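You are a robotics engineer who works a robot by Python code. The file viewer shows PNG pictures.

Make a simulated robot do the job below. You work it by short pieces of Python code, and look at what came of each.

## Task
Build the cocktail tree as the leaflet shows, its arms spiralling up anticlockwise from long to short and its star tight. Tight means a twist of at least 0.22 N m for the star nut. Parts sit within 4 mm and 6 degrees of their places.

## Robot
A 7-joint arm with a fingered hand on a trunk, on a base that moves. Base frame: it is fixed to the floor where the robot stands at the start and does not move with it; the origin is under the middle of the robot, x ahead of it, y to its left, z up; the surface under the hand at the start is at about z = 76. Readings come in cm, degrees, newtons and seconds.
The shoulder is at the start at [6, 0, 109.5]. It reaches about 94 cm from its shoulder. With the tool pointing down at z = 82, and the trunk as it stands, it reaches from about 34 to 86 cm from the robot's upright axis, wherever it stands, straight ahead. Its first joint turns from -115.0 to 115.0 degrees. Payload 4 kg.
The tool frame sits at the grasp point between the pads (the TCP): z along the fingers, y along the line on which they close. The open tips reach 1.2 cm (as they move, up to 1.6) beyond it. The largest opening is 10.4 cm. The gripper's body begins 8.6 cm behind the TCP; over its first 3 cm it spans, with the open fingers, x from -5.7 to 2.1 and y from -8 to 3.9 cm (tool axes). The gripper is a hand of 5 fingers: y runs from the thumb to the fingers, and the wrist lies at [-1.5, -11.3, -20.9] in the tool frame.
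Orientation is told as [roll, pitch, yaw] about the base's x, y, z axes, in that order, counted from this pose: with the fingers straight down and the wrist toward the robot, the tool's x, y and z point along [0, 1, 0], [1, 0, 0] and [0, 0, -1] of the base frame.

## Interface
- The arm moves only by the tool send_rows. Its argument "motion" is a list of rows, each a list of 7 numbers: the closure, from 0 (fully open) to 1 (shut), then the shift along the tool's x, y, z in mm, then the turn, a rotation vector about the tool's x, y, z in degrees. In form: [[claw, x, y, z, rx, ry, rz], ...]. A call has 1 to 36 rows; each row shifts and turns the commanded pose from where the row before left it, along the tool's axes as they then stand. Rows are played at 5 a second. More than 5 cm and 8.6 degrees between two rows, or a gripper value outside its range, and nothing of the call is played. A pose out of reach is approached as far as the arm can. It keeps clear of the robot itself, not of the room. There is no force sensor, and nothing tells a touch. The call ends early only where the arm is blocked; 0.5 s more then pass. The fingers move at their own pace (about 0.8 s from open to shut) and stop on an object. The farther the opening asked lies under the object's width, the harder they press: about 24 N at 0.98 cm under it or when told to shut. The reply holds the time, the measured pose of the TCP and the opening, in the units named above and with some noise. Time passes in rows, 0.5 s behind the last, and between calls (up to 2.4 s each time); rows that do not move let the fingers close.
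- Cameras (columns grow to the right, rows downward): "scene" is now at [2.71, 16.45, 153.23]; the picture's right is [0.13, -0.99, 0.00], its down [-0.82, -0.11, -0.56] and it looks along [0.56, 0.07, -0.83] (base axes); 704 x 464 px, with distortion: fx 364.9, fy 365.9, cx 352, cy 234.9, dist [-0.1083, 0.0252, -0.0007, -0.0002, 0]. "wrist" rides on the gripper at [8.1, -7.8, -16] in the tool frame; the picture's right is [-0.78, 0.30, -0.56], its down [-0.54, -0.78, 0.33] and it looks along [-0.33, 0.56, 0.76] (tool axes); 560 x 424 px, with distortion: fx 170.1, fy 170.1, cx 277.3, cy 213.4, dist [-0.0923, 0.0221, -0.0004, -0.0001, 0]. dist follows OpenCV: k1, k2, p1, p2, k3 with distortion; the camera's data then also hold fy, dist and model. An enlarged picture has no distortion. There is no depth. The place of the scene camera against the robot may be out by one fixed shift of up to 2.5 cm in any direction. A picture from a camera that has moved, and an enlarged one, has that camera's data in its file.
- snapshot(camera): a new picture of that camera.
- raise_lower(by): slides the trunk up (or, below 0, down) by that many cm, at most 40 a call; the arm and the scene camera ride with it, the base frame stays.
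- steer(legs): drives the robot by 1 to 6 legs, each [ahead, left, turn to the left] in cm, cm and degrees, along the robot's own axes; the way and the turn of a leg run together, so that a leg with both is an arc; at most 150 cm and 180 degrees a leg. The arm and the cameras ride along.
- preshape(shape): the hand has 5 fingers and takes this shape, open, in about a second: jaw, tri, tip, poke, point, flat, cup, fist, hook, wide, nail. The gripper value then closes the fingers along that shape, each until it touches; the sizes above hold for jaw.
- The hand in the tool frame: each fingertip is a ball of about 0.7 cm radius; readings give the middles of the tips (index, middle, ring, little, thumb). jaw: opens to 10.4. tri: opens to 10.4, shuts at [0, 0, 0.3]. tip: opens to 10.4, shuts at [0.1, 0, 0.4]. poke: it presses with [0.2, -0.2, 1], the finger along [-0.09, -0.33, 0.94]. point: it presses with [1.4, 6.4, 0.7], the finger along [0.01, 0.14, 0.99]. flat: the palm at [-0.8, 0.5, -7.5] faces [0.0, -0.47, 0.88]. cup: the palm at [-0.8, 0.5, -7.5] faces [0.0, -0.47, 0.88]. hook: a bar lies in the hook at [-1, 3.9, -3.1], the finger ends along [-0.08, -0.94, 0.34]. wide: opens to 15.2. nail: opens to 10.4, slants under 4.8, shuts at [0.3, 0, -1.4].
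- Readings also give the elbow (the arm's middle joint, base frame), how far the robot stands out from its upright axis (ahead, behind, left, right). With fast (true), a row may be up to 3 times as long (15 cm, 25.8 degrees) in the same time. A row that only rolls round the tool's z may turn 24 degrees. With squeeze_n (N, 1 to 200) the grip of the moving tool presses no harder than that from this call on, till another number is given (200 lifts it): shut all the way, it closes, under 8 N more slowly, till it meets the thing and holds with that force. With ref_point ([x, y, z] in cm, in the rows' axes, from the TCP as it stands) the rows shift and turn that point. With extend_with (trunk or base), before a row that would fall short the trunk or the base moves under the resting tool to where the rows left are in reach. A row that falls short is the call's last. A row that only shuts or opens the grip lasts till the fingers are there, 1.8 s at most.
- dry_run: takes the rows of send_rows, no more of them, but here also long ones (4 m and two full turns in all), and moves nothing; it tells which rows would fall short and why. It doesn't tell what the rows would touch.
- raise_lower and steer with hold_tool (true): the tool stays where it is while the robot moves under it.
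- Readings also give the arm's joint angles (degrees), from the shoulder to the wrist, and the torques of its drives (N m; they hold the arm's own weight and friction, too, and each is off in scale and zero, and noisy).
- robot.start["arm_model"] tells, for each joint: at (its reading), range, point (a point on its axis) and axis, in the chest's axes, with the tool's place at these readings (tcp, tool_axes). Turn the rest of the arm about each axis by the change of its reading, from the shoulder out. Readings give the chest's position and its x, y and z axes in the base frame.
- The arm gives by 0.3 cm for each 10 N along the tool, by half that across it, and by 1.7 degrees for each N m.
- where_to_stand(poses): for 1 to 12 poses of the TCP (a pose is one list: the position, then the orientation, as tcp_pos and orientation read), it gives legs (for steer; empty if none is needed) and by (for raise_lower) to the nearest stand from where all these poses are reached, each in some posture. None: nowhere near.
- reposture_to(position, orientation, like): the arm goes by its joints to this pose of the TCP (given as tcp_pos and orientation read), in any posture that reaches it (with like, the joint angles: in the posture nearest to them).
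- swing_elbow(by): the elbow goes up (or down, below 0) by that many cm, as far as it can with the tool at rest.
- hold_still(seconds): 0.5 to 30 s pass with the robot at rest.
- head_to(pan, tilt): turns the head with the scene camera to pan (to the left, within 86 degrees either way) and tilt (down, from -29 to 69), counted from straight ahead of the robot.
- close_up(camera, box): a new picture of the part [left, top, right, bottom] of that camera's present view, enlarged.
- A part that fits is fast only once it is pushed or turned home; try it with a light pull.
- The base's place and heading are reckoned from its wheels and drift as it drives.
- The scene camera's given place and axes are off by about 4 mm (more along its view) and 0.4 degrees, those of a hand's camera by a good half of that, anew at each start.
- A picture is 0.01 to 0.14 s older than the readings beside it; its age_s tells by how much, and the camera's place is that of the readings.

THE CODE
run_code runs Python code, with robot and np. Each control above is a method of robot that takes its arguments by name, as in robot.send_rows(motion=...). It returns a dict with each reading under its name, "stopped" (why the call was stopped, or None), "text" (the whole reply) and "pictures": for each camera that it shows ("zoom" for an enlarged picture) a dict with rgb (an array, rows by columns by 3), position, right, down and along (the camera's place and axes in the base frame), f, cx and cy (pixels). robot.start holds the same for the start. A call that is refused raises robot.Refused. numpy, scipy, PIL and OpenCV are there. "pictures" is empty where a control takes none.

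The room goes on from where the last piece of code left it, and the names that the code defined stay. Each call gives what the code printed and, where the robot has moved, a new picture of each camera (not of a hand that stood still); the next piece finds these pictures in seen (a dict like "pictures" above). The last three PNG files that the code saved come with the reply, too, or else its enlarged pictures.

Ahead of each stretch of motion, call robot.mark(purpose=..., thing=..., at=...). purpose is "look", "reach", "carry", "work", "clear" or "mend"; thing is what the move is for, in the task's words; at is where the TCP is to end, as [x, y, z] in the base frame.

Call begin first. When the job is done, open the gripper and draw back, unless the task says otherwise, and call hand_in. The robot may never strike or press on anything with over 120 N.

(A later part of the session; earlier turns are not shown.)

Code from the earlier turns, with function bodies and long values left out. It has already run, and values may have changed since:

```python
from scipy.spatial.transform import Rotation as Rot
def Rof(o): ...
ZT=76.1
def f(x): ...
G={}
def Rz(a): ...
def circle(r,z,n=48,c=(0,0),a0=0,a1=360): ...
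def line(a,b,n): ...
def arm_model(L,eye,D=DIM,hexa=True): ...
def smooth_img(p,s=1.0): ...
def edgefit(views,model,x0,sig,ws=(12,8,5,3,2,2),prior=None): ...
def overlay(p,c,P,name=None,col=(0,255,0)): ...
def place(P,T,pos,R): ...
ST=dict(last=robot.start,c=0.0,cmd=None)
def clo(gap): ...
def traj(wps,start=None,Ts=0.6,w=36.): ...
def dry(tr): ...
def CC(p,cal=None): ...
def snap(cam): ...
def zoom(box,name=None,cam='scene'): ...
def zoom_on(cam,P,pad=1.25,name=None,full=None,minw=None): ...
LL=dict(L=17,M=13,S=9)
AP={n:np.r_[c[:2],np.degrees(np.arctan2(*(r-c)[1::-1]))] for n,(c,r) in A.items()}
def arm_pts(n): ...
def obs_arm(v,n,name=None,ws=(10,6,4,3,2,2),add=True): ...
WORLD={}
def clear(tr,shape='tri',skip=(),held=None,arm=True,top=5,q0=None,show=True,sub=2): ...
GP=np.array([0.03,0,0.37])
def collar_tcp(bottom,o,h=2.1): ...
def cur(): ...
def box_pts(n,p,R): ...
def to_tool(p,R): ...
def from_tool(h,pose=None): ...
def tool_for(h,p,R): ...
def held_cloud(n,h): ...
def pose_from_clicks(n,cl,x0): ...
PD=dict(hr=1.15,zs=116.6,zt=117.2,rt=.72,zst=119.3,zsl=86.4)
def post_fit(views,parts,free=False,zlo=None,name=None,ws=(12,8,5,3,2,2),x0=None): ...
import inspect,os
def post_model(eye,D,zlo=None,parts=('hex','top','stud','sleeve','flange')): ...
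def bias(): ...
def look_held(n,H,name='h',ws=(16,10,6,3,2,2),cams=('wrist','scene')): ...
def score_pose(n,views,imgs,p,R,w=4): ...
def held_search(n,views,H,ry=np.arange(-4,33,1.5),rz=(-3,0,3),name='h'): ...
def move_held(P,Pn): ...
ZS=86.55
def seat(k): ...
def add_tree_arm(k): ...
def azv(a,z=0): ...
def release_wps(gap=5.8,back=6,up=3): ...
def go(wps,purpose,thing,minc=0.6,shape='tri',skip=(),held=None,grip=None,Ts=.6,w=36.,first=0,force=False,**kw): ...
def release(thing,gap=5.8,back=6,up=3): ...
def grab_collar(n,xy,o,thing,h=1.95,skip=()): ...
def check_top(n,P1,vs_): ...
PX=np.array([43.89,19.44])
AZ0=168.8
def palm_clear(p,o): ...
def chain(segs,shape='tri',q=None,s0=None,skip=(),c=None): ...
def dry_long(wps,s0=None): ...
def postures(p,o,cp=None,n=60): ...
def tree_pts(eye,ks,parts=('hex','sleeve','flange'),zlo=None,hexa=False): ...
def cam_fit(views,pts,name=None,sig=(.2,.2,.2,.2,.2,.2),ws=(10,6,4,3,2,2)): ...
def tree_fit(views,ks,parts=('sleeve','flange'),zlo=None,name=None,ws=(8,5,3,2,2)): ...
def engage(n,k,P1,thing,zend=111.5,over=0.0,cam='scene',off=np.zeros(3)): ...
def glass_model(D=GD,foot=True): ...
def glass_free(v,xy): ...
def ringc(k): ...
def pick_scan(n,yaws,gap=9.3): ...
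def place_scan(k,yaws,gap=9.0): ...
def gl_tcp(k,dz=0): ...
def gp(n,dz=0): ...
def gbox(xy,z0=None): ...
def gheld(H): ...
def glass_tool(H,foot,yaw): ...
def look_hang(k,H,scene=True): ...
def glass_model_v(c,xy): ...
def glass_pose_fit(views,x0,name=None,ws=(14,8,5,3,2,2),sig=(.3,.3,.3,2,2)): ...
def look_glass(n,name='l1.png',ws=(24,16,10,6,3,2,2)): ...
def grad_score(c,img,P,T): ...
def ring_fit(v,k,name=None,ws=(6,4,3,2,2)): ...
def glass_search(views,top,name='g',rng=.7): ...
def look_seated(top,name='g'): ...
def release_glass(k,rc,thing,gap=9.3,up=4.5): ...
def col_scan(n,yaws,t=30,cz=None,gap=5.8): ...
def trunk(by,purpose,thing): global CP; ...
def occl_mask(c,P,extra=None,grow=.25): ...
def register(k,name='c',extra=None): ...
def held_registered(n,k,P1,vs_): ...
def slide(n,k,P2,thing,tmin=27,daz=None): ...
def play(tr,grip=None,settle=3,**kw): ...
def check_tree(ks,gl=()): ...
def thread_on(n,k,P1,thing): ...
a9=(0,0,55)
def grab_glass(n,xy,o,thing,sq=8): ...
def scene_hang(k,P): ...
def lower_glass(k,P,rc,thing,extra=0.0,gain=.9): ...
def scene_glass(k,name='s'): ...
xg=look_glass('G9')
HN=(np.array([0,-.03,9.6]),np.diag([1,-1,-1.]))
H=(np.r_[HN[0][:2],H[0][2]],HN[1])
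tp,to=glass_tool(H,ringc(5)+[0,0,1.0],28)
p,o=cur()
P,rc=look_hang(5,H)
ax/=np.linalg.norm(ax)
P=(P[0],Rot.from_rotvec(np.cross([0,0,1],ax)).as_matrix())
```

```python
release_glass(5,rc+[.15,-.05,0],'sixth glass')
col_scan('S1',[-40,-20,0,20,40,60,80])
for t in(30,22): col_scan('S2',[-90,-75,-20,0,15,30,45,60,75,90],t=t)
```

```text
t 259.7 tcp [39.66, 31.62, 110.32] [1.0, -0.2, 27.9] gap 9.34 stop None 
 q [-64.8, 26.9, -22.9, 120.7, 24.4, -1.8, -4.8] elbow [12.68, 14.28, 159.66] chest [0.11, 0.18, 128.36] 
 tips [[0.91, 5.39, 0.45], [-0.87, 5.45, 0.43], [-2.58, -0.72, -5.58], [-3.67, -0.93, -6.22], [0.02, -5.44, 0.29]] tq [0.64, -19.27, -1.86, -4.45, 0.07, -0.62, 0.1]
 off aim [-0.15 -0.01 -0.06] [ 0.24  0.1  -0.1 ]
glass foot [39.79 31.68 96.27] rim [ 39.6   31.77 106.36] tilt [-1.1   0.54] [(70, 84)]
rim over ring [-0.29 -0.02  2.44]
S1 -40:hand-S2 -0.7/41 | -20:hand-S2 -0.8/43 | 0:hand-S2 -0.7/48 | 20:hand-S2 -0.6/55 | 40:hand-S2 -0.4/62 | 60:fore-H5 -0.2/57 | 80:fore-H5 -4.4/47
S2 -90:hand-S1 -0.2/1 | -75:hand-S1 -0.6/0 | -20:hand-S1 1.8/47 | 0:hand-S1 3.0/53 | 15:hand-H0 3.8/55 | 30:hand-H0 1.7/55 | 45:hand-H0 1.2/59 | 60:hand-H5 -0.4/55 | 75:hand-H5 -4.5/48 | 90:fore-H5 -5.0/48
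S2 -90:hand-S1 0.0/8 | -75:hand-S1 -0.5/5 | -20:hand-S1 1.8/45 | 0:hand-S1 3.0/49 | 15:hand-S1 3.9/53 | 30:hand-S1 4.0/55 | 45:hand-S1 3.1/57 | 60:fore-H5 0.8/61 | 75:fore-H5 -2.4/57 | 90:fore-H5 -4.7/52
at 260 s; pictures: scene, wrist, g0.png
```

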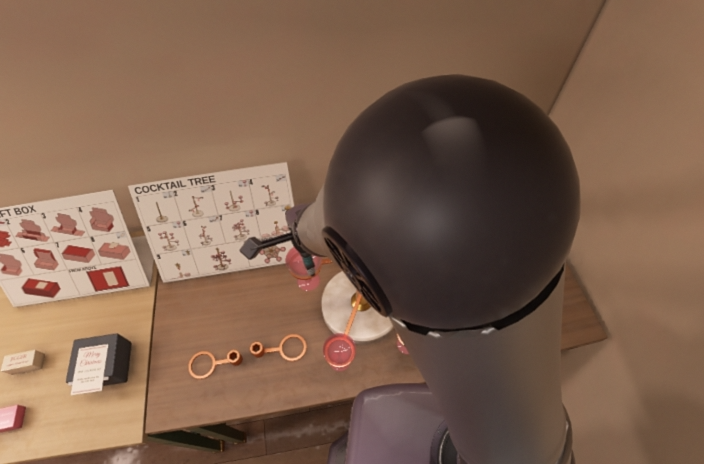

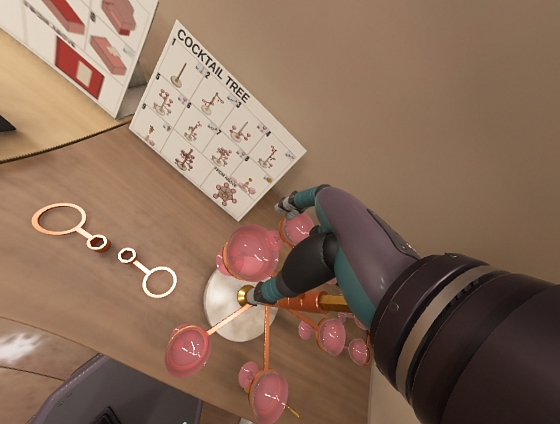

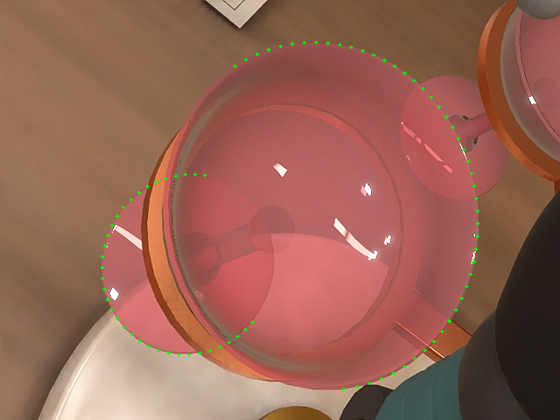

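```python
o3=(31,0,36);g=collar_tcp(np.r_[AP['S2'][:2],ZT],o3,1.95);o4=(29,0,-80.4)
o5=(30,0,-42);g5=collar_tcp(np.r_[AP['S1'][:2],ZT],o5,1.95);o6=(30,0,78)
segs=[[((38,36,113),(5,0,30),clo(7.5),18),((28,45,106),(20,0,34),clo(5.8),22),(g+[0,0,6],o3,None,20)],([(g,o3,None,10)],('S2',)),
([(g+[0,0,14],o3,None,20),((28,44,112),(30,0,5),None,22),((36,34,125),(30,0,-45),None,20),((*PX,123.3),o4,None,20)],('S2',)),([((*PX,109.3),o4,None,12)],('post','T5')),
([((38,19,114),o4,None,16),((30,36,112),(30,0,-60),None,22),(g5+[0,0,18],o5,None,22),(g5,o5,None,20)],('S1','S2','post','T5')),
([(g5+[0,0,16],o5,None,20),((28,45,114),(30,0,-10),None,22),((38,30,126),(30,0,45),None,20),((*PX,123.3),o6,None,20)],('S1','S2'))]
chain(segs);dry_long([w for sg in segs[:4] for w in (sg[0] if isinstance(sg,tuple) else sg)]);
```

```text
14 rows q2min 26 margin 32 err 0.0 elbow [ 35.  19. 134.] clear: hand-H5 3.6@0, hand-S2 3.8@14, fore-H5 4.8@14 | joint margin (np.float64(31.6), 0.0) q end [-33.  81.  22. 104. -10. -42.  14.]
6 rows q2min 81 margin 49 err 0.0 elbow [ 35.  20. 128.] clear: hand-table 0.7@6, hand-H0 0.9@6, fore-H0 1.6@6 | joint margin (np.float64(48.2), 0.0) q end [-34.  90.  20.  95. -14. -43.  15.]
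23 rows q2min 14 margin 28 err 0.0 elbow [ 13.   7. 162.] clear: hand-table 0.7@0, hand-H0 0.9@0, fore-H0 1.6@0 | joint margin (np.float64(28.0), 9.0) q end [-37.  17.  14. 111. 128. -72. -13.]
9 rows q2min 17 margin 35 err 0.0 elbow [ 21.  14. 157.] clear: hand-T4 4.7@9, hand-H5 5.7@9, hand-T3 7.9@9 | joint margin (np.float64(34.4), 0.0) q end [-40.  35.  11. 115. 116. -61.   8.]
20 rows q2min 27 margin 32 err 0.0 elbow [ 13.  34. 127.] clear: hand-table 0.7@20, hand-T4 4.7@0, hand-H5 5.2@9 | joint margin (np.float64(31.6), 4.0) q end [-74.  93.  22.  67.  91. -67.  19.]
24 rows q2min 12 margin 25 err 0.0 elbow [ 27. -15. 152.] clear: hand-table 0.7@0, hand-post 3.9@24, hand-H5 9.7@8.5 | joint margin (np.float64(25.2), 13.5) q end [ 33.  44.  60.  91.  10.  65. -53.]
every row is in reach
at 260 s; pictures: scene, wrist
```

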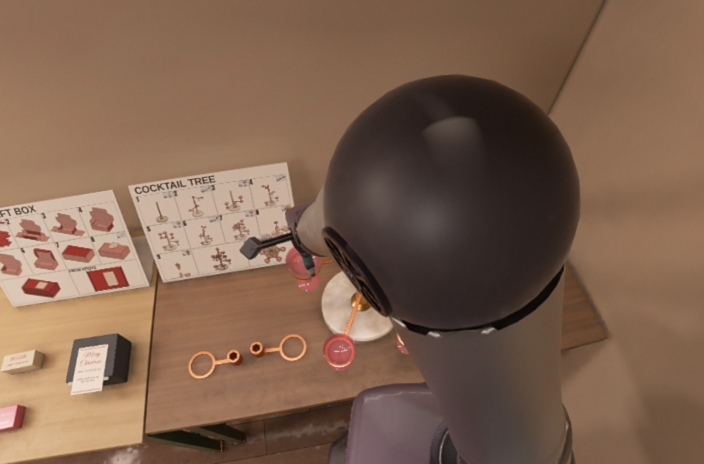

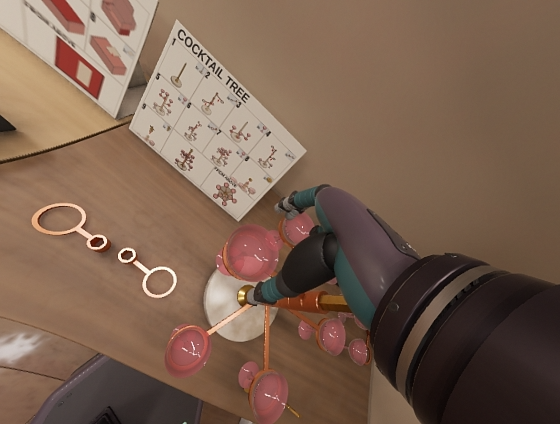

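```python
o3=(31,0,22);g=collar_tcp(np.r_[AP['S2'][:2],ZT],o3,1.95)
r=go([((38,36,113),(5,0,27),clo(7.5),18),((28,45,106),(20,0,23),clo(5.8),22),(g+[0,0,6],o3,None,20)],'reach','first short arm',squeeze_n=200)
v=zoom_on('wrist',arm_pts('S2'));xw,gd=obs_arm(v,'S2','l1.png',ws=(16,10,6,3,2,2));print(xw,gd,AP['S2'])
clear(np.r_[g,o3,ST['c']],skip=('S2',));
```

```text
clear: hand-H5 3.6@0, hand-S2 3.8@14, hand-T5 5.1@9.5, hand-H0 5.9@14, hand-S1 6.1@14 | joint margin (np.float64(31.6), 0.0) q end [-50.  78.  11. 106.   6. -50.  31.]
t 263.0 tcp [27.21, 44.14, 84.11] [31.0, 0.1, 22.2] gap 5.73 stop None 
 q [-50.8, 77.9, 10.6, 106.0, 5.9, -50.7, 31.3] elbow [27.7, 26.67, 135.83] chest [0.1, 0.26, 128.48] 
 tips [[0.76, 3.62, 0.33], [-0.93, 3.66, 0.38], [-2.46, -0.74, -5.55], [-3.69, -0.84, -6.23], [-0.01, -3.59, 0.33]] tq [1.0, -26.12, 0.41, -0.98, -0.21, -0.84, 0.1]
 off aim [-0.1  -0.19 -0.23] [0.  0.1 0.2]
[ 27.13  44.5  -74.89  76.09] 0.55 [ 27.23  44.53 -74.79]
clear: hand-table 0.7@0, hand-H0 2.3@0, fore-H0 2.9@0, hand-T0 4.2@0, hand-S1 4.3@0 | joint margin (np.float64(54.8), 0.0) q end [-51.  88.  10.  97.   4. -52.  32.]
at 263 s; pictures: scene, wrist, l1.png
```

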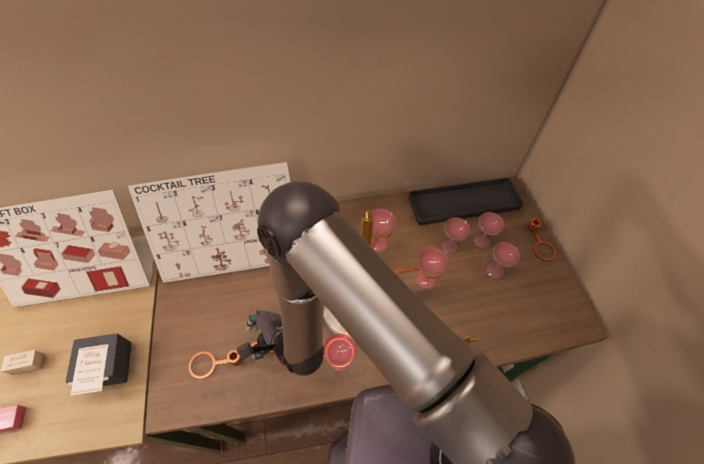

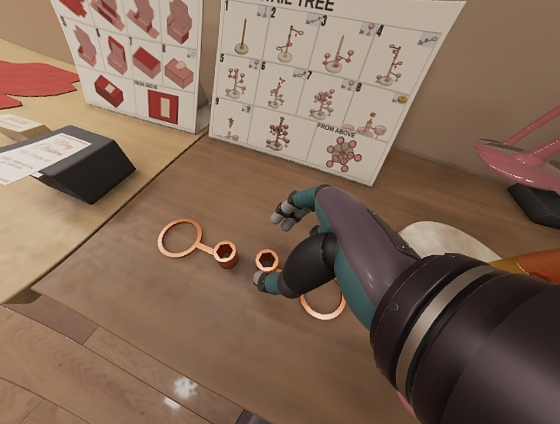

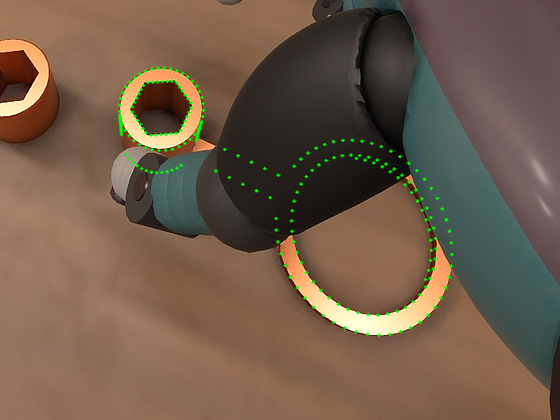

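```python
def held_fit(n,views,x0=None,name=None,ws=(14,8,5,3,2,2),sig=(.5,.5,.5,3,3,3),mask=True):
    L=LL[n[0]];p0,Rr=x0;cs=[CC(v) for v in views];cache={}
    def pose(x): return p0+x[:3],Rot.from_rotvec(np.radians(x[3:6])).as_matrix()@Rr
    def model(x,i,ref):
        key=(i,)+tuple(ref)
        if key not in cache:
            p,R=pose(ref);P,T=arm_model(L,R.T@(cs[i]['position']-p))
            if mask: m=occl_mask(cs[i],P@R.T+p,grow=-.05)|(P[:,2]>3.3);P,T=P[m],T[m]
            cache[key]=(P,T)
        return (cs[i],*place(*cache[key],*pose(x)))
    x,info=edgefit(views,model,np.zeros(6),sig,ws=ws)
    if name:
        for i,v in enumerate(views): overlay(v,*model(x,i,x)[:2],name='%s%d.png'%(name,i))
    p,R=pose(x);e=Rot.from_matrix(R).as_euler('xyz',degrees=True);print('held',n,p,'roll,pitch,az',e,info)
    return p,R
H=grab_collar('S2',xw[:2],o3,'first short arm',h=1.95)
tp,to=tool_for(H,np.r_[PX+[-.2,.15],121.0],seat(6)[1]);to[0]-=3;print(tp,to)
p,o=cur()
r=go([(p+[0,0,3],o,None,10),(p+[0,0,15],o,None,22),((28,45,112),(30,0,-5),None,22),((36,34,125),(30,0,-55),None,20),(tp,to,None,14)],'carry','first short arm',held=held_cloud('S2',H),minc=.3,w=40)
vs_=[zoom_on('wrist',box_pts('S2',*from_tool(H)),1.35)]
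P1=held_search('S2',vs_,H,ry=np.arange(-16,5,2),name='w')
```

```text
clear: hand-table 0.9@6, hand-H0 2.4@6, fore-H0 3.1@6, hand-S1 4.2@4.5, hand-T0 4.4@6 | joint margin (np.float64(46.3), 0.0) q end [-51.  88.  11.  97.   4. -52.  31.]
t 267.3 tcp [27.39, 44.32, 78.4] [30.8, 0.1, 22.1] gap 2.0 stop None 
 q [-51.8, 87.5, 9.7, 97.4, 4.6, -51.6, 32.1] elbow [27.62, 27.49, 130.34] chest [0.1, 0.26, 128.51] 
 tips [[0.99, 1.8, 0.44], [-1.03, 1.6, 0.3], [-2.49, -0.55, -6.49], [-3.66, -0.64, -6.98], [-0.07, -2.02, 0.31]] tq [0.86, -27.61, 0.62, -0.93, -0.2, -0.89, 0.16]
 off aim [ 0.1  -0.11 -0.1 ] [-0.2  0.1  0.1]
held S2 [27.1  44.67 76.07] roll,pitch,az [ -0.44  -0.27 -74.45] [(70, 101)]
in hand [-0.82 -0.13  2.22] [ 0.52  0.01 -0.86]
[ 43.24  19.51 123.33] [ 28.02  -0.37 -94.65]
clear: hand-table 0.9@0, held-post 1.7@23, hand-H0 2.4@0, held-S1 2.5@0, hand-post 2.7@24 | joint margin (np.float64(28.0), 24.0) q end [-44.  22.   7. 103. 136. -81.  -8.]
t 272.7 tcp [43.13, 19.44, 123.24] [27.8, -0.4, -94.8] gap 1.87 stop None 
 q [-53.6, 21.6, -4.7, 103.5, 139.5, -79.0, -10.1] elbow [13.4, 10.16, 161.05] chest [0.15, 0.23, 128.58] 
 tips [[0.78, 1.8, 0.38], [-0.95, 1.41, 0.31], [-2.53, -0.4, -6.6], [-3.68, -0.54, -7.13], [-0.21, -1.78, 0.36]] tq [0.93, -20.26, -1.08, -5.71, -1.08, -0.68, 0.14]
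 off aim [-0.11 -0.07 -0.09] [-0.22 -0.03 -0.15]
held S2 [ 44.45  19.52 121.12] roll,pitch,az [ -4.65  19.84 166.8 ] [(123, 136)]
at 273 s; pictures: scene, wrist, w0.png
```

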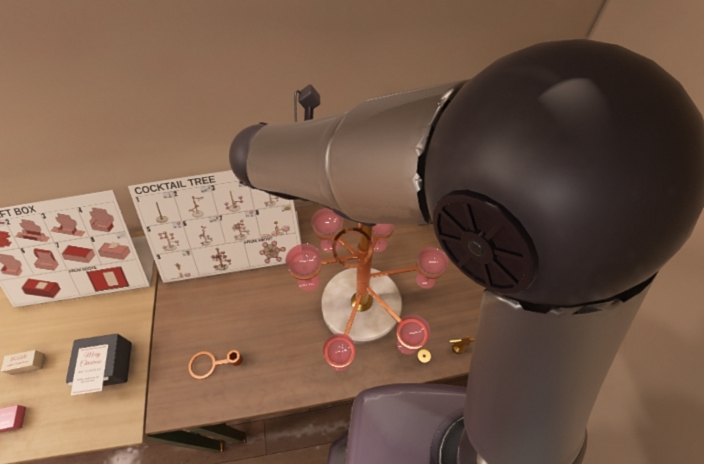

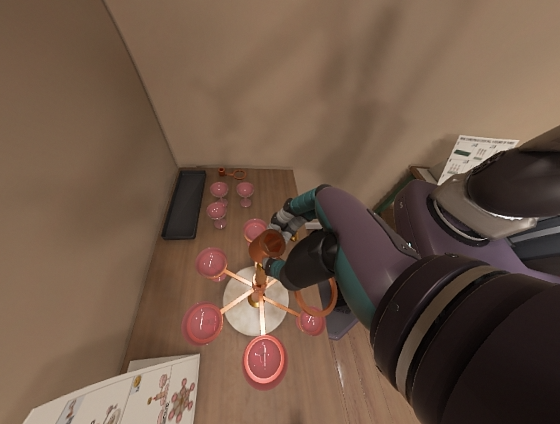

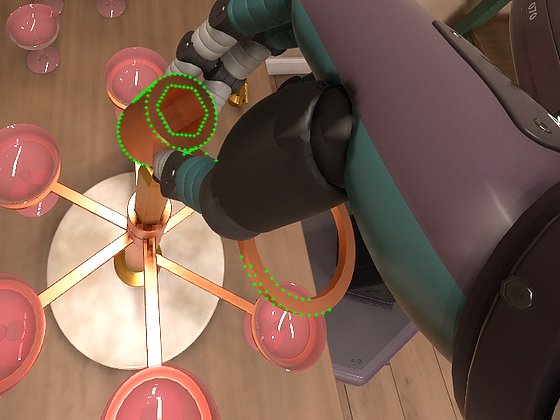

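```python
def register(k,name='c',extra=None):
    full=snap('wrist');c=CC(full);eye=c['position'];views=[];pts=[]
    zlo=ZS+3.4*k+.6
    R=Rz(AZ0);o=np.r_[PX,0];P,T=place(*post_model(R.T@(eye-o),PD,zlo,('hex','flange','top')),o,R)
    a,b,_=circle(1.57,ZS+3.4*k,30,PX);d=(a-np.r_[PX,a[0,2]])@(eye-np.r_[PX,eye[2]])/np.linalg.norm(eye[:2]-PX)>-.9
    sets=[(np.vstack([P,a[d]]),np.vstack([T,b[d]]))]+[place(*arm_model(LL[n[0]],Rz(AP[n][2]).T@(eye-np.r_[AP[n][:2],ZT])),np.r_[AP[n][:2],ZT],Rz(AP[n][2])) for n in AP if n in WORLD]
    sets+=[place(*glass_model_v(c,G[n][:2]),np.r_[G[n][:2],ZT],np.eye(3)) for n in G if n in WORLD]
    for j,(P,T) in enumerate(sets):
        m=occl_mask(c,P,extra,grow=0)
        if m.sum()<0.3*len(m) and j: continue
        v=zoom_on('wrist',P[m],1.3,full=full)
        if v is None: continue
        views.append(v);pts.append((P[m],T[m]) if len(views)==1 else (P[m][::3],T[m][::3]))
    x=cam_fit(views,pts,sig=(.25,.25,.25,.2,.2,.2),ws=(14,10,6,4,3,2,2))
    overlay(views[0],CC(views[0],{'wrist':x}),pts[0][0],name+'.png');return x
Pr,OFF=held_registered('S2',6,P1,vs_)
print(to_tool(*P1))
```

```text
wrist [ 0.05 -0.29  0.24  0.18 -0.06 -0.13] [(81, 101), (4, 83), (78, 86), (22, 28), (21, 28), (19, 28)]
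held S2 [ 44.44  19.54 121.15] roll,pitch,az [ -4.52  19.89 166.85] [(86, 136), (124, 136)]
registered [ 44.67  19.28 121.13] [ -4.48  20.03 166.88] wrist-frame offset [-0.23  0.26  0.02]
(array([ 0.17, -0.21,  2.49]), array([[-0.98, -0.14,  0.13],
       [-0.14,  0.99,  0.04],
       [-0.13,  0.02, -0.99]]))
at 273 s; pictures: c.png, h0.png
```

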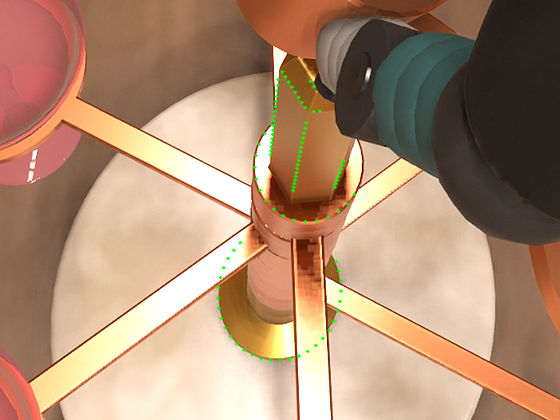

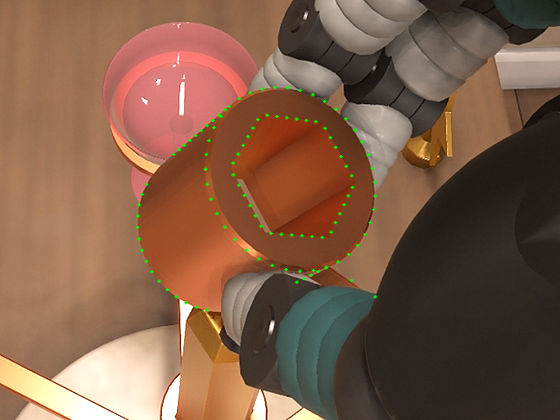

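```python
a=move_held(Pr,(np.r_[PX,120.2],seat(6)[1]));print(a);H=to_tool(*P1)
r=go([(*a,None,8),('wait',.1),(a[0]-[0,0,1.9],a[1],None,4)],'carry','first short arm',skip=('post',),Ts=.4,w=25)
vs_=[zoom_on('wrist',box_pts('S2',*from_tool(H)),1.35)]
P1=held_search('S2',vs_,H,ry=np.arange(-8,5,2),name='w')
Pr,OFF=held_registered('S2',6,P1,vs_)
```

```text
(array([ 43.3 ,  19.66, 122.8 ]), array([  7.56,  -1.9 , -93.12]))
clear: hand-T5 12.7@9, hand-H5 16.0@9, hand-T4 16.1@9, hand-H4 19.3@9, hand-T3 19.5@9 | joint margin (np.float64(16.4), 6.0) q end [-36.  28.  10.  94. 146. -87. -28.]
t 275.2 tcp [43.31, 19.73, 120.68] [7.5, -1.6, -92.8] gap 1.83 stop None 
 q [-46.4, 27.7, -4.1, 94.2, 150.7, -84.2, -32.4] elbow [17.35, 11.85, 159.37] chest [0.18, 0.23, 128.59] 
 tips [[0.78, 1.8, 0.38], [-0.84, 1.31, 0.34], [-2.53, -0.4, -6.6], [-3.68, -0.54, -7.13], [0.13, -1.93, 0.28]] tq [0.6, -22.13, -0.97, -5.71, -0.75, -0.71, 0.19]
 off aim [ 0.01  0.07 -0.22] [-0.06  0.3   0.32]
held S2 [ 43.86  19.72 118.33] roll,pitch,az [ -2.69   1.64 164.85] [(126, 144)]
wrist [ 0.24 -0.03  0.3   0.22 -0.25  0.11] [(32, 113), (28, 85), (82, 87), (12, 28), (14, 28), (16, 28)]
held S2 [ 43.84  19.71 118.3 ] roll,pitch,az [ -2.72   1.63 164.79] [(79, 144), (125, 144)]
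registered [ 43.85  19.59 118.1 ] [ -2.78   2.06 164.75] wrist-frame offset [-0.01  0.12  0.2 ]
at 275 s; pictures: scene, wrist, w0.png, c.png, h0.png
```

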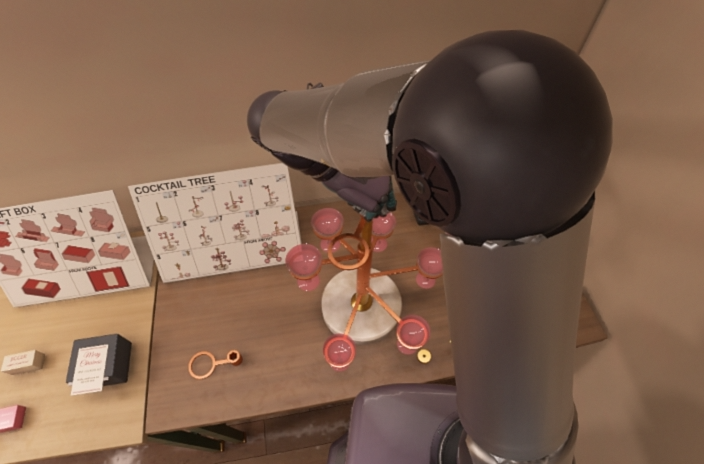

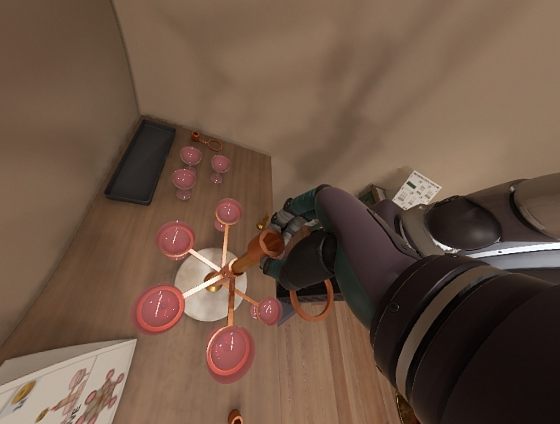

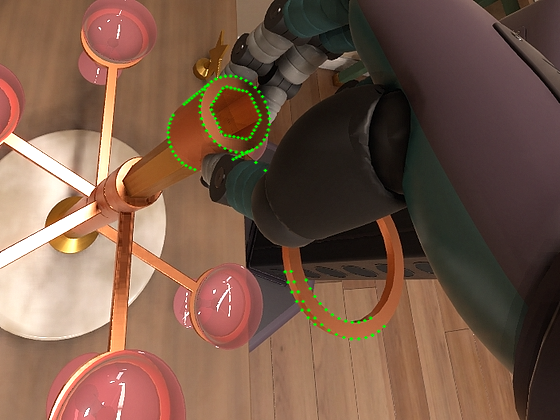

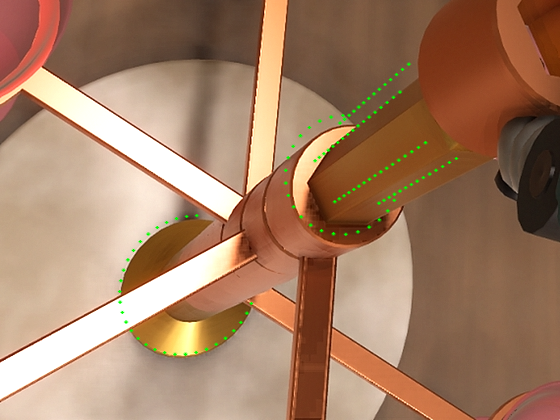

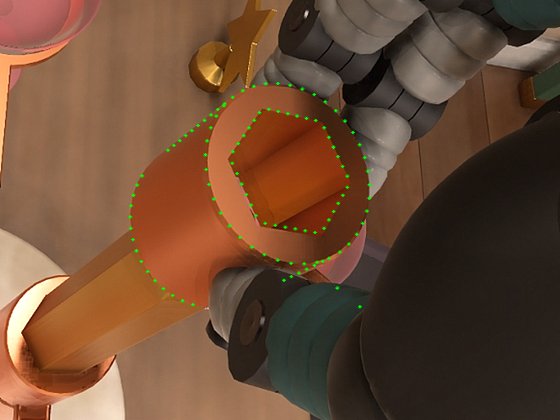

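```python
def post_in_wrist(k,extra=None,name='c.png',parts=('hex','top'),zcap=None):
    full=snap('wrist');c=CC(full);eye=c['position'];zt=ZS+3.4*k
    R=Rz(AZ0);o=np.r_[PX,0];P,T=place(*post_model(R.T@(eye-o),PD,min(zt+.3,115.5),parts),o,R)
    a,b,nn=circle(1.58,zt,60,PX);u=(eye[:2]-PX)/np.linalg.norm(eye[:2]-PX);d=nn[:,:2]@u>-.55
    P=np.vstack([P,a[d]]);T=np.vstack([T,b[d]])
    a0=np.arctan2(u[1],u[0]);da=np.arccos(1.6/np.linalg.norm(eye[:2]-PX))
    for s in(-1,1):
        q=PX+1.6*np.array([np.cos(a0+s*da),np.sin(a0+s*da)]);a,b=line((*q,zt-7),(*q,zt),20);P=np.vstack([P,a]);T=np.vstack([T,b])
    m=occl_mask(c,P,extra,grow=-.1);P,T=P[m],T[m];v=zoom_on('wrist',P,1.35,full=full);c=CC(v);img=smooth_img(v,1.5);gs=np.arange(-.7,.71,.05)
    best=max((grad_score(c,img,P+[a,b,0],T),a,b) for a in gs for b in gs)
    x,info=edgefit([v],lambda x,i,ref:(c,P+x,T),[best[1],best[2],0],[.3,.3,.06],ws=(4,3,2,2));overlay(v,c,P+x,name);print('post offset in wrist frame',x,info);return x
ex=np.array([np.r_[P1[0]+P1[1]@[0,0,z],1.75] for z in(.5,1.7,2.9)])
OFF=post_in_wrist(6,ex)
Pw=held_fit('S2',[zoom([236,215,306,280],None,'wrist'),vs_[0]],P1,ws=(4,3,2,2));print(Pw[0]-OFF)
```

```text
post offset in wrist frame [-0.39  0.28  0.07] [(108, 148)]
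held S2 [ 43.84  19.71 118.3 ] roll,pitch,az [ -2.68   1.62 164.78] [(81, 144), (125, 144)]
[ 44.23  19.43 118.23]
at 275 s; pictures: c.png
```

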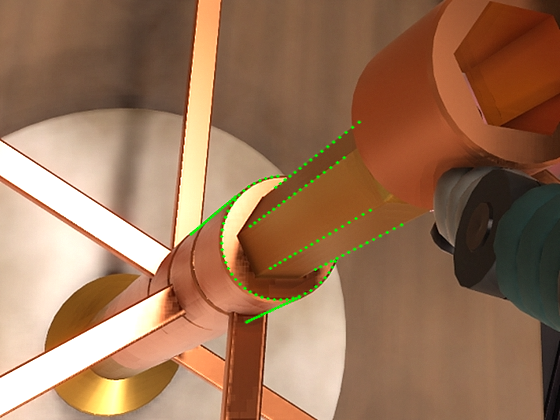

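```python
Pr=(Pw[0]-OFF,Pw[1]);Rs=seat(6)[1]
a=move_held(Pr,(np.r_[PX,117.9],Rs));b=move_held(Pr,(np.r_[PX,112.6],Rs));print(a)
r=go([(*a,None,2),(a[0]-[0,0,2],a[1],None,3),(*b,None,5)],'carry','first short arm',skip=('post',),Ts=.4,w=10)
x0=(np.r_[PX,112.6]+OFF,Rs);v=zoom_on('wrist',box_pts('S2',*x0),1.3);P2=held_fit('S2',[v],x0,name='h',ws=(8,5,3,2,2),sig=(.15,.15,.5,.5,.5,1.5))
```

```text
(array([ 43.03,  19.7 , 120.59]), array([  5.41,  -4.18, -89.02]))
clear: hand-T5 7.2@12, hand-T4 10.6@12, hand-H5 11.3@12, hand-T3 14.0@12, hand-H4 14.6@12 | joint margin (np.float64(13.6), 0.0) q end [-32.  35.  16.  96. 140. -84. -25.]
t 277.9 tcp [42.84, 19.78, 115.22] [5.4, -4.3, -88.7] gap 1.87 stop None 
 q [-46.3, 33.7, -2.6, 96.5, 148.3, -78.9, -31.2] elbow [19.36, 14.0, 157.72] chest [0.32, 0.3, 128.5] 
 tips [[0.77, 1.89, 0.45], [-0.84, 1.31, 0.34], [-2.53, -0.4, -6.6], [-3.68, -0.54, -7.13], [0.1, -1.8, 0.24]] tq [0.6, -22.87, -0.43, -4.52, -0.23, -0.66, 0.09]
 off aim [-0.19  0.08 -0.07] [-0.01 -0.12  0.32]
held S2 [ 43.63  19.76 112.75] roll,pitch,az [ -0.14   0.18 168.43] [(114, 149)]
at 278 s; pictures: scene, wrist, h0.png
```

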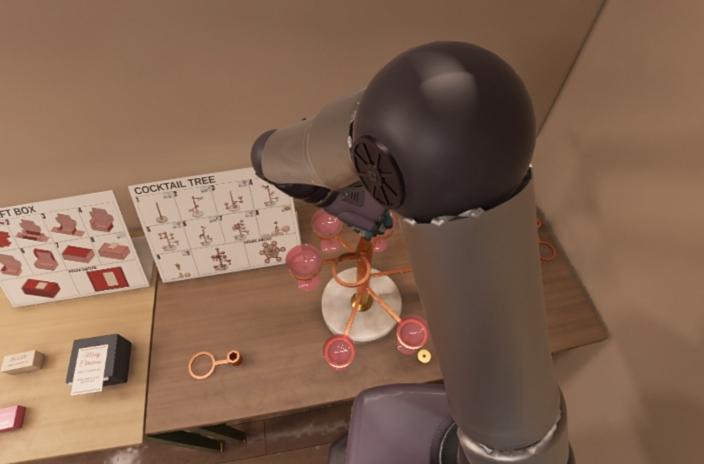

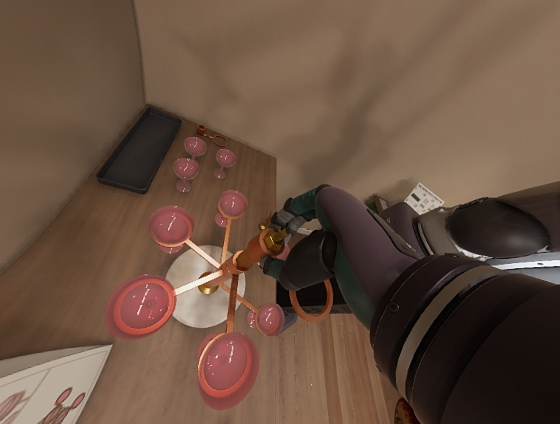

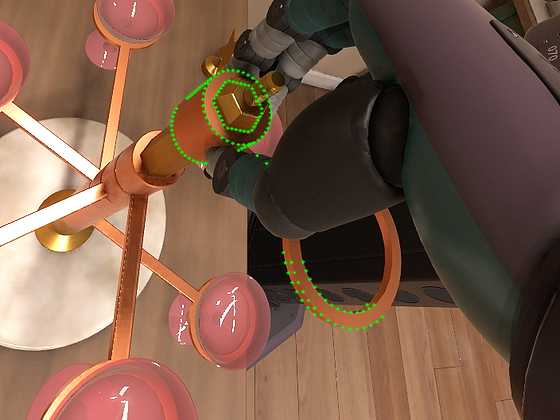

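```python
p,o=cur();o2=np.array([28,-2,o[2]]);p2=p+(Rof(o)-Rof(o2))@GP;dz=112.7-seat(6)[0][2]+.25;print(palm_clear(p2,o2),dz)
r=go([(p2-[0,0,2],o2,None,8),(p2-[0,0,dz],o2,None,4)],'carry','first short arm',skip=('post','T5'),Ts=.4,w=20,squeeze_n=10);add_tree_arm(6)
zoom([215,200,325,300],'l2.png','wrist');zoom_on('scene',np.array([[*PX,100],[*PX,115]]),name='l1.png');
```

```text
1.9764519607027804 6.000000000000014
clear: hand-T4 4.2@13, hand-H5 6.7@13, hand-T3 7.6@13, hand-H4 10.4@13, hand-T2 11.0@13 | joint margin (np.float64(16.0), 0.0) q end [-43.  38.  10. 110. 124. -67.   9.]
t 280.8 tcp [42.81, 19.62, 109.38] [27.9, -2.0, -88.9] gap 2.05 stop None 
 q [-57.1, 37.8, -7.7, 109.7, 133.5, -60.4, 2.2] elbow [17.73, 17.97, 156.13] chest [0.13, 0.28, 128.48] 
 tips [[0.91, 1.89, 0.33], [-0.83, 1.53, 0.37], [-2.53, -0.4, -6.6], [-3.68, -0.54, -7.13], [-0.06, -1.9, 0.29]] tq [0.72, -18.92, -0.83, -3.65, -0.41, 0.07, 0.05]
 off aim [-0.09 -0.06  0.14] [-0.1   0.    0.12]
at 281 s; pictures: scene, wrist, l2.png, l1.png
```

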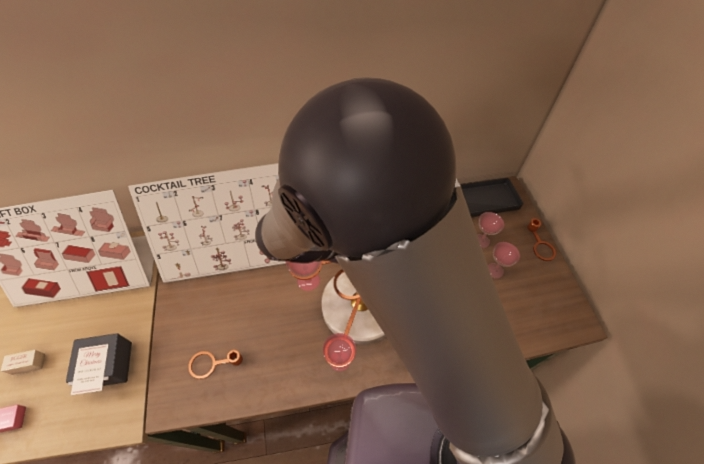

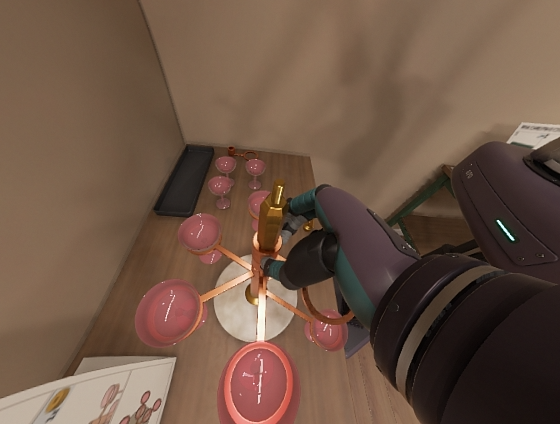

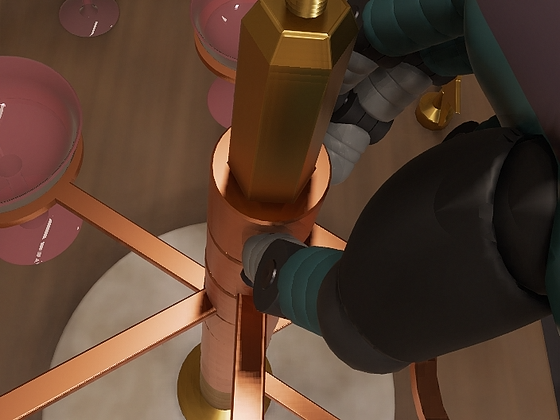

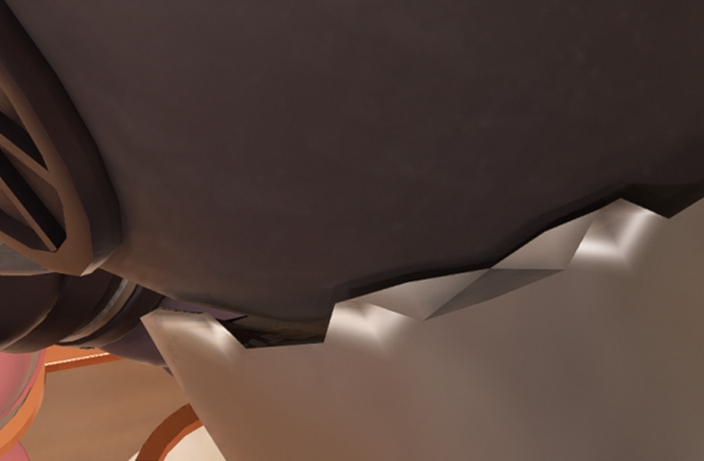

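```python
release('first short arm',back=5,up=4)
o5=(30,0,-38);g5=collar_tcp(np.r_[AP['S1'][:2],ZT],o5,1.95)
r=go([((35,24,115),(25,0,-82),None,18),((29,38,111),(28,0,-60),None,22),(g5+[0,0,18],o5,None,22),(g5+[0,0,6],o5,None,20)],'reach','second short arm',squeeze_n=200)
v=zoom_on('wrist',arm_pts('S1'));xw,gd=obs_arm(v,'S1','l1.png',ws=(16,10,6,3,2,2));print(xw,gd,AP['S1'])
check_tree([3,4,5,6],gl=(3,4,5))
```

```text
t 283.5 tcp [37.95, 19.65, 113.17] [27.9, -2.0, -88.9] gap 5.84 stop None 
 q [-62.2, 29.2, -6.6, 115.4, 136.7, -65.7, 3.1] elbow [14.03, 14.9, 159.17] chest [0.16, 0.31, 128.46] 
 tips [[0.77, 3.58, 0.44], [-0.91, 3.6, 0.38], [-2.5, -0.67, -5.5], [-3.65, -0.8, -6.26], [-0.11, -3.86, 0.36]] tq [0.99, -19.57, -0.99, -3.57, -0.48, -0.73, 0.12]
 off aim [ 0.05  0.05 -0.07] [-0.1   0.    0.12]
clear: hand-S1 3.9@16, hand-post 4.1@0.5, hand-T6 4.7@0, hand-H5 5.5@6.5, hand-table 6.7@16 | joint margin (np.float64(27.5), 0.0) q end [-76.  82.  17.  79.  94. -62.  19.]
t 287.7 tcp [24.13, 49.83, 84.09] [30.0, -0.3, -37.8] gap 5.84 stop None 
 q [-87.9, 80.3, -0.2, 78.2, 111.1, -50.6, 15.6] elbow [7.36, 34.58, 134.14] chest [-0.04, 0.31, 128.26] 
 tips [[0.92, 3.67, 0.44], [-0.91, 3.6, 0.38], [-2.5, -0.67, -5.5], [-3.65, -0.8, -6.26], [-0.11, -3.86, 0.36]] tq [0.94, -30.98, -1.35, -2.54, -0.35, -0.74, 0.1]
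 off aim [ 0.    0.23 -0.25] [ 0.  -0.3  0.2]
[ 24.12  49.95 108.55  76.17] 0.79 [ 24.26  49.76 108.53]
arm 3 az off, dz [-0.55 -0.01] [(8, 18)] glass foot [56.56 16.98 89.26] rim [56.71 16.89 99.36] tilt [ 0.88 -0.53] [(59, 84)]
arm 4 az off, dz [0.08 0.02] [(15, 18)] glass foot [52.61 28.97 92.69] rim [ 52.53  29.26 102.78] tilt [-0.41  1.65] [(70, 84)]
arm 5 az off, dz [0.14 0.02] [(14, 18)] glass foot [39.9  31.78 95.98] rim [ 39.78  31.84 106.08] tilt [-0.7   0.34] [(65, 84)]
arm 6 az off, dz [-0.02  0.17] [(127, 137)]
at 288 s; pictures: scene, wrist, l1.png
```

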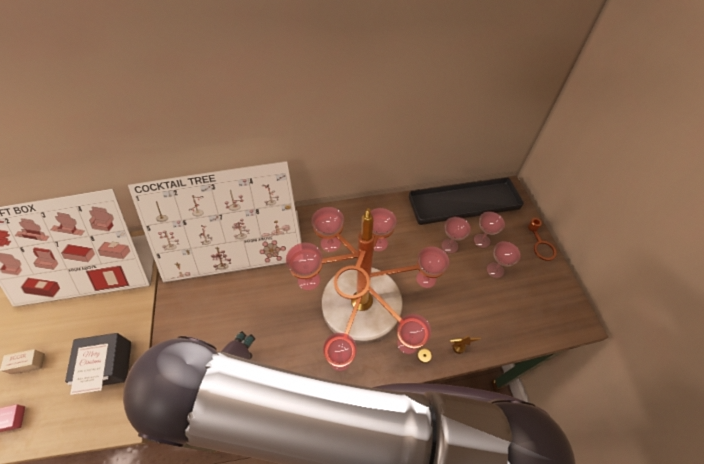

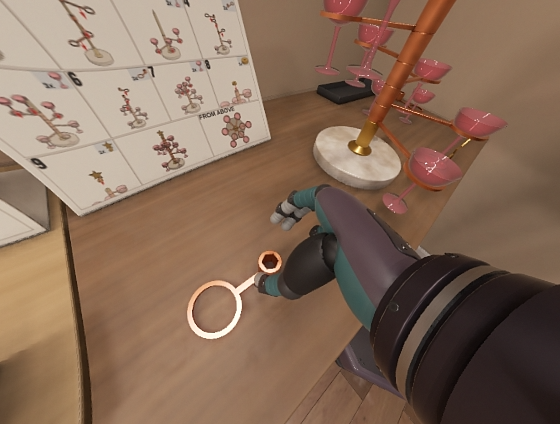

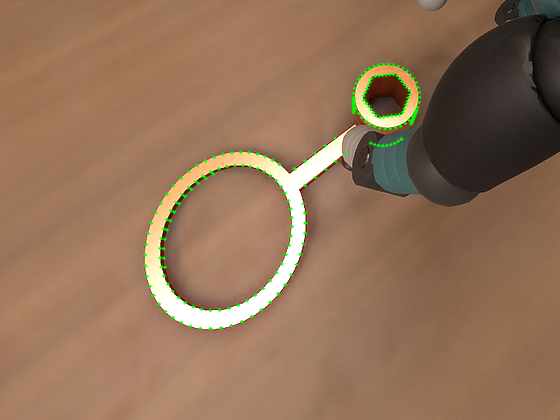

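```python
zoom_on('scene',np.array([[*PX,96],[*PX,120]]),name='l1.png')
H=grab_collar('S1',xw[:2],o5,'second short arm',h=1.95)
tp,to=tool_for(H,np.r_[PX,121.0],seat(7)[1]);to[0]-=2;print(tp,to)
p,o=cur()
for w in ([(p+[0,0,3],o,None,10),(p+[0,0,16],o,None,22),((28,45,114),(30,0,-10),None,22),((38,30,126),(30,0,45),None,20),(tp,to,None,14)],
          [(p+[0,0,3],o,None,10),(p+[0,0,14],(30,0,-25),None,22),((27,48,112),(30,0,25),None,22),((36,36,125),(30,0,60),None,20),(tp,to,None,14)]):
    tr=traj(w,w=40);chain([w]);clear(tr,held=held_cloud('S1',H));dry(tr)
```

```text
clear: hand-table 0.9@6, hand-H0 14.9@1.5, hand-T0 15.5@3, hand-H5 16.4@0, hand-marble 18.3@6 | joint margin (np.float64(25.0), 0.0) q end [-81.  90.   9.  71.  99. -57.  19.]
t 292.0 tcp [23.94, 49.64, 78.52] [29.9, -0.4, -37.8] gap 2.29 stop None 
 q [-87.7, 89.3, 0.3, 70.3, 109.9, -50.7, 16.9] elbow [7.42, 34.98, 128.96] chest [-0.04, 0.31, 128.26] 
 tips [[0.86, 1.71, 0.38], [-0.91, 1.84, 0.37], [-2.48, -0.67, -6.46], [-3.72, -0.59, -6.85], [-0.01, -2.24, 0.27]] tq [0.57, -30.09, -1.05, -2.83, -0.35, -0.71, 0.17]
 off aim [-0.04  0.02 -0.  ] [-0.1 -0.4  0.2]
held S1 [24.17 49.89 76.1 ] roll,pitch,az [  0.74  -0.21 103.38] [(187, 223)]
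in hand [-0.91  0.02  2.27] [ 0.51  0.02 -0.86]
[ 44.25  19.37 123.42] [28.35 -1.03 87.61]
26 rows q2min 11 margin 25 err 0.0 elbow [ 30. -17. 147.] clear: hand-table 0.9@0, hand-post 2.7@26, hand-H5 9.8@10 | joint margin (np.float64(25.1), 0.0) q end [ 32.  52.  67.  86.  -0.  72. -53.]
clear: hand-table 0.9@0, held-post 1.9@23.5, hand-post 2.7@25, hand-H5 9.8@10.5, held-T6 10.6@25 | joint margin (np.float64(25.1), 0.0) q end [ 32.  52.  67.  86.  -0.  72. -53.]
25 rows: every row is in reach
fingertips at the last pose, as now bent (base frame): [[43.3, 21.1, 123.4], [44.9, 21.2, 122.5], [49.4, 18.5, 127.7], [50.7, 18.5, 127.6], [44.0, 17.2, 123.0]]
26 rows q2min 26 margin 25 err 0.0 elbow [ 32. -19. 141.] clear: hand-table 0.9@0, hand-post 2.7@26, hand-H5 9.5@10 | joint margin (np.float64(25.1), 0.0) q end [ 36.  62.  80.  86. -14.  73. -42.]
clear: hand-table 0.9@0, held-post 1.8@23.5, hand-post 2.7@25, hand-H5 9.5@9.5, held-T6 10.6@25 | joint margin (np.float64(25.1), 0.0) q end [ 36.  62.  81.  86. -15.  74. -42.]
25 rows: every row is in reach
fingertips at the last pose, as now bent (base frame): [[43.3, 21.2, 123.4], [44.9, 21.2, 122.5], [49.4, 18.5, 127.7], [50.7, 18.5, 127.6], [44.0, 17.2, 123.0]]
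at 292 s; pictures: scene, wrist, l1.png
```

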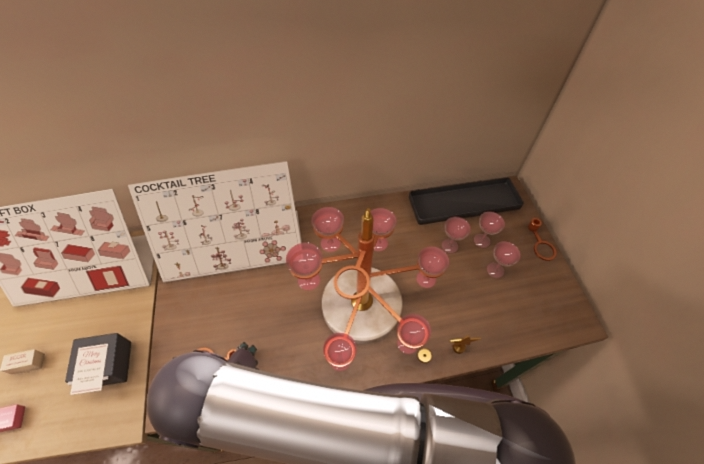

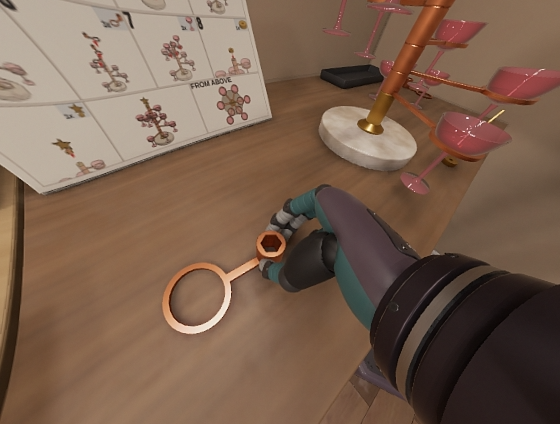

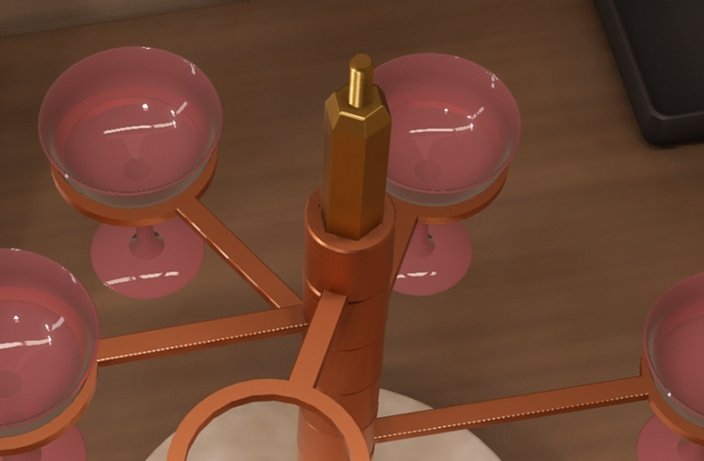

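```python
r=go(w,'carry','second short arm',held=held_cloud('S1',H),minc=.3,w=40)
vs_=[zoom_on(c,box_pts('S1',*from_tool(H)),1.3) for c in('wrist','scene')]
P1=held_search('S1',vs_,H,ry=np.arange(-10,7,2),name='w')
def check_top(n,P1,vs_,k):
    a=held_fit(n,[vs_[1]],P1,ws=(4,3,2,2))
    vt=zoom_on('scene',np.array([[*PX,112],[*PX,125]]))
    a=held_fit(n,[vt,vs_[1]],a,ws=(5,3,2,2),name='s');os.remove('s1.png')
    x=post_fit([vt],[('hex','top','stud')],zlo=max(111,ZS+3.4*k+.3),ws=(6,4,3,2,2),x0=np.r_[PX,48.8])
    Pw=held_fit(n,[zoom([236,215,306,280],None,'wrist'),vs_[0]],P1,ws=(8,5,3,2,2))
    ex=np.array([np.r_[Pw[0]+Pw[1]@[0,0,z],1.75] for z in(.5,1.7,2.9)]);off=post_in_wrist(k,ex)
    print('collar - post: scene',a[0][:2]-x[:2],'wrist',(Pw[0]-off)[:2]-PX);return a,x,Pw,off
Psn,xp,Pw,OFF=check_top('S1',P1,vs_,7)
```

```text
clear: hand-table 0.9@0, held-post 1.8@23.5, hand-post 2.7@25, hand-H5 9.5@9.5, held-T6 10.6@25 | joint margin (np.float64(25.1), 0.0) q end [ 36.  62.  81.  86. -15.  74. -42.]
t 298.6 tcp [44.3, 19.35, 123.18] [28.3, -1.2, 87.3] gap 2.09 stop None 
 q [36.9, 68.7, 88.3, 87.1, -24.2, 74.8, -34.8] elbow [32.09, -19.64, 141.28] chest [0.31, 0.18, 128.36] 
 tips [[0.99, 1.69, 0.41], [-0.91, 1.65, 0.38], [-2.56, -0.42, -6.61], [-3.67, -0.51, -7.07], [0.11, -2.19, 0.26]] tq [1.06, -25.23, 5.92, -3.0, 1.37, -0.32, 0.25]
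 off aim [ 0.05 -0.02 -0.24] [-0.05 -0.17 -0.31]
held S1 [ 44.1   19.02 120.86] roll,pitch,az [   2.99    2.75 -135.46] [(67, 224), (228, 245)]
held S1 [ 44.11  19.03 120.85] roll,pitch,az [   2.97    2.82 -135.41] [(227, 245)]
held S1 [ 44.13  19.02 120.82] roll,pitch,az [   3.02    2.91 -135.39] [(149, 245), (228, 245)]
post [43.88 19.43 48.75] [(87, 116)]
held S1 [ 44.11  19.28 120.62] roll,pitch,az [   3.53    1.44 -135.24] [(69, 223), (208, 223)]
post offset in wrist frame [0.1  0.21 0.01] [(64, 75)]
collar - post: scene [ 0.25 -0.4 ] wrist [ 0.12 -0.38]
at 299 s; pictures: scene, wrist, w1.png, s0.png, c.png
```

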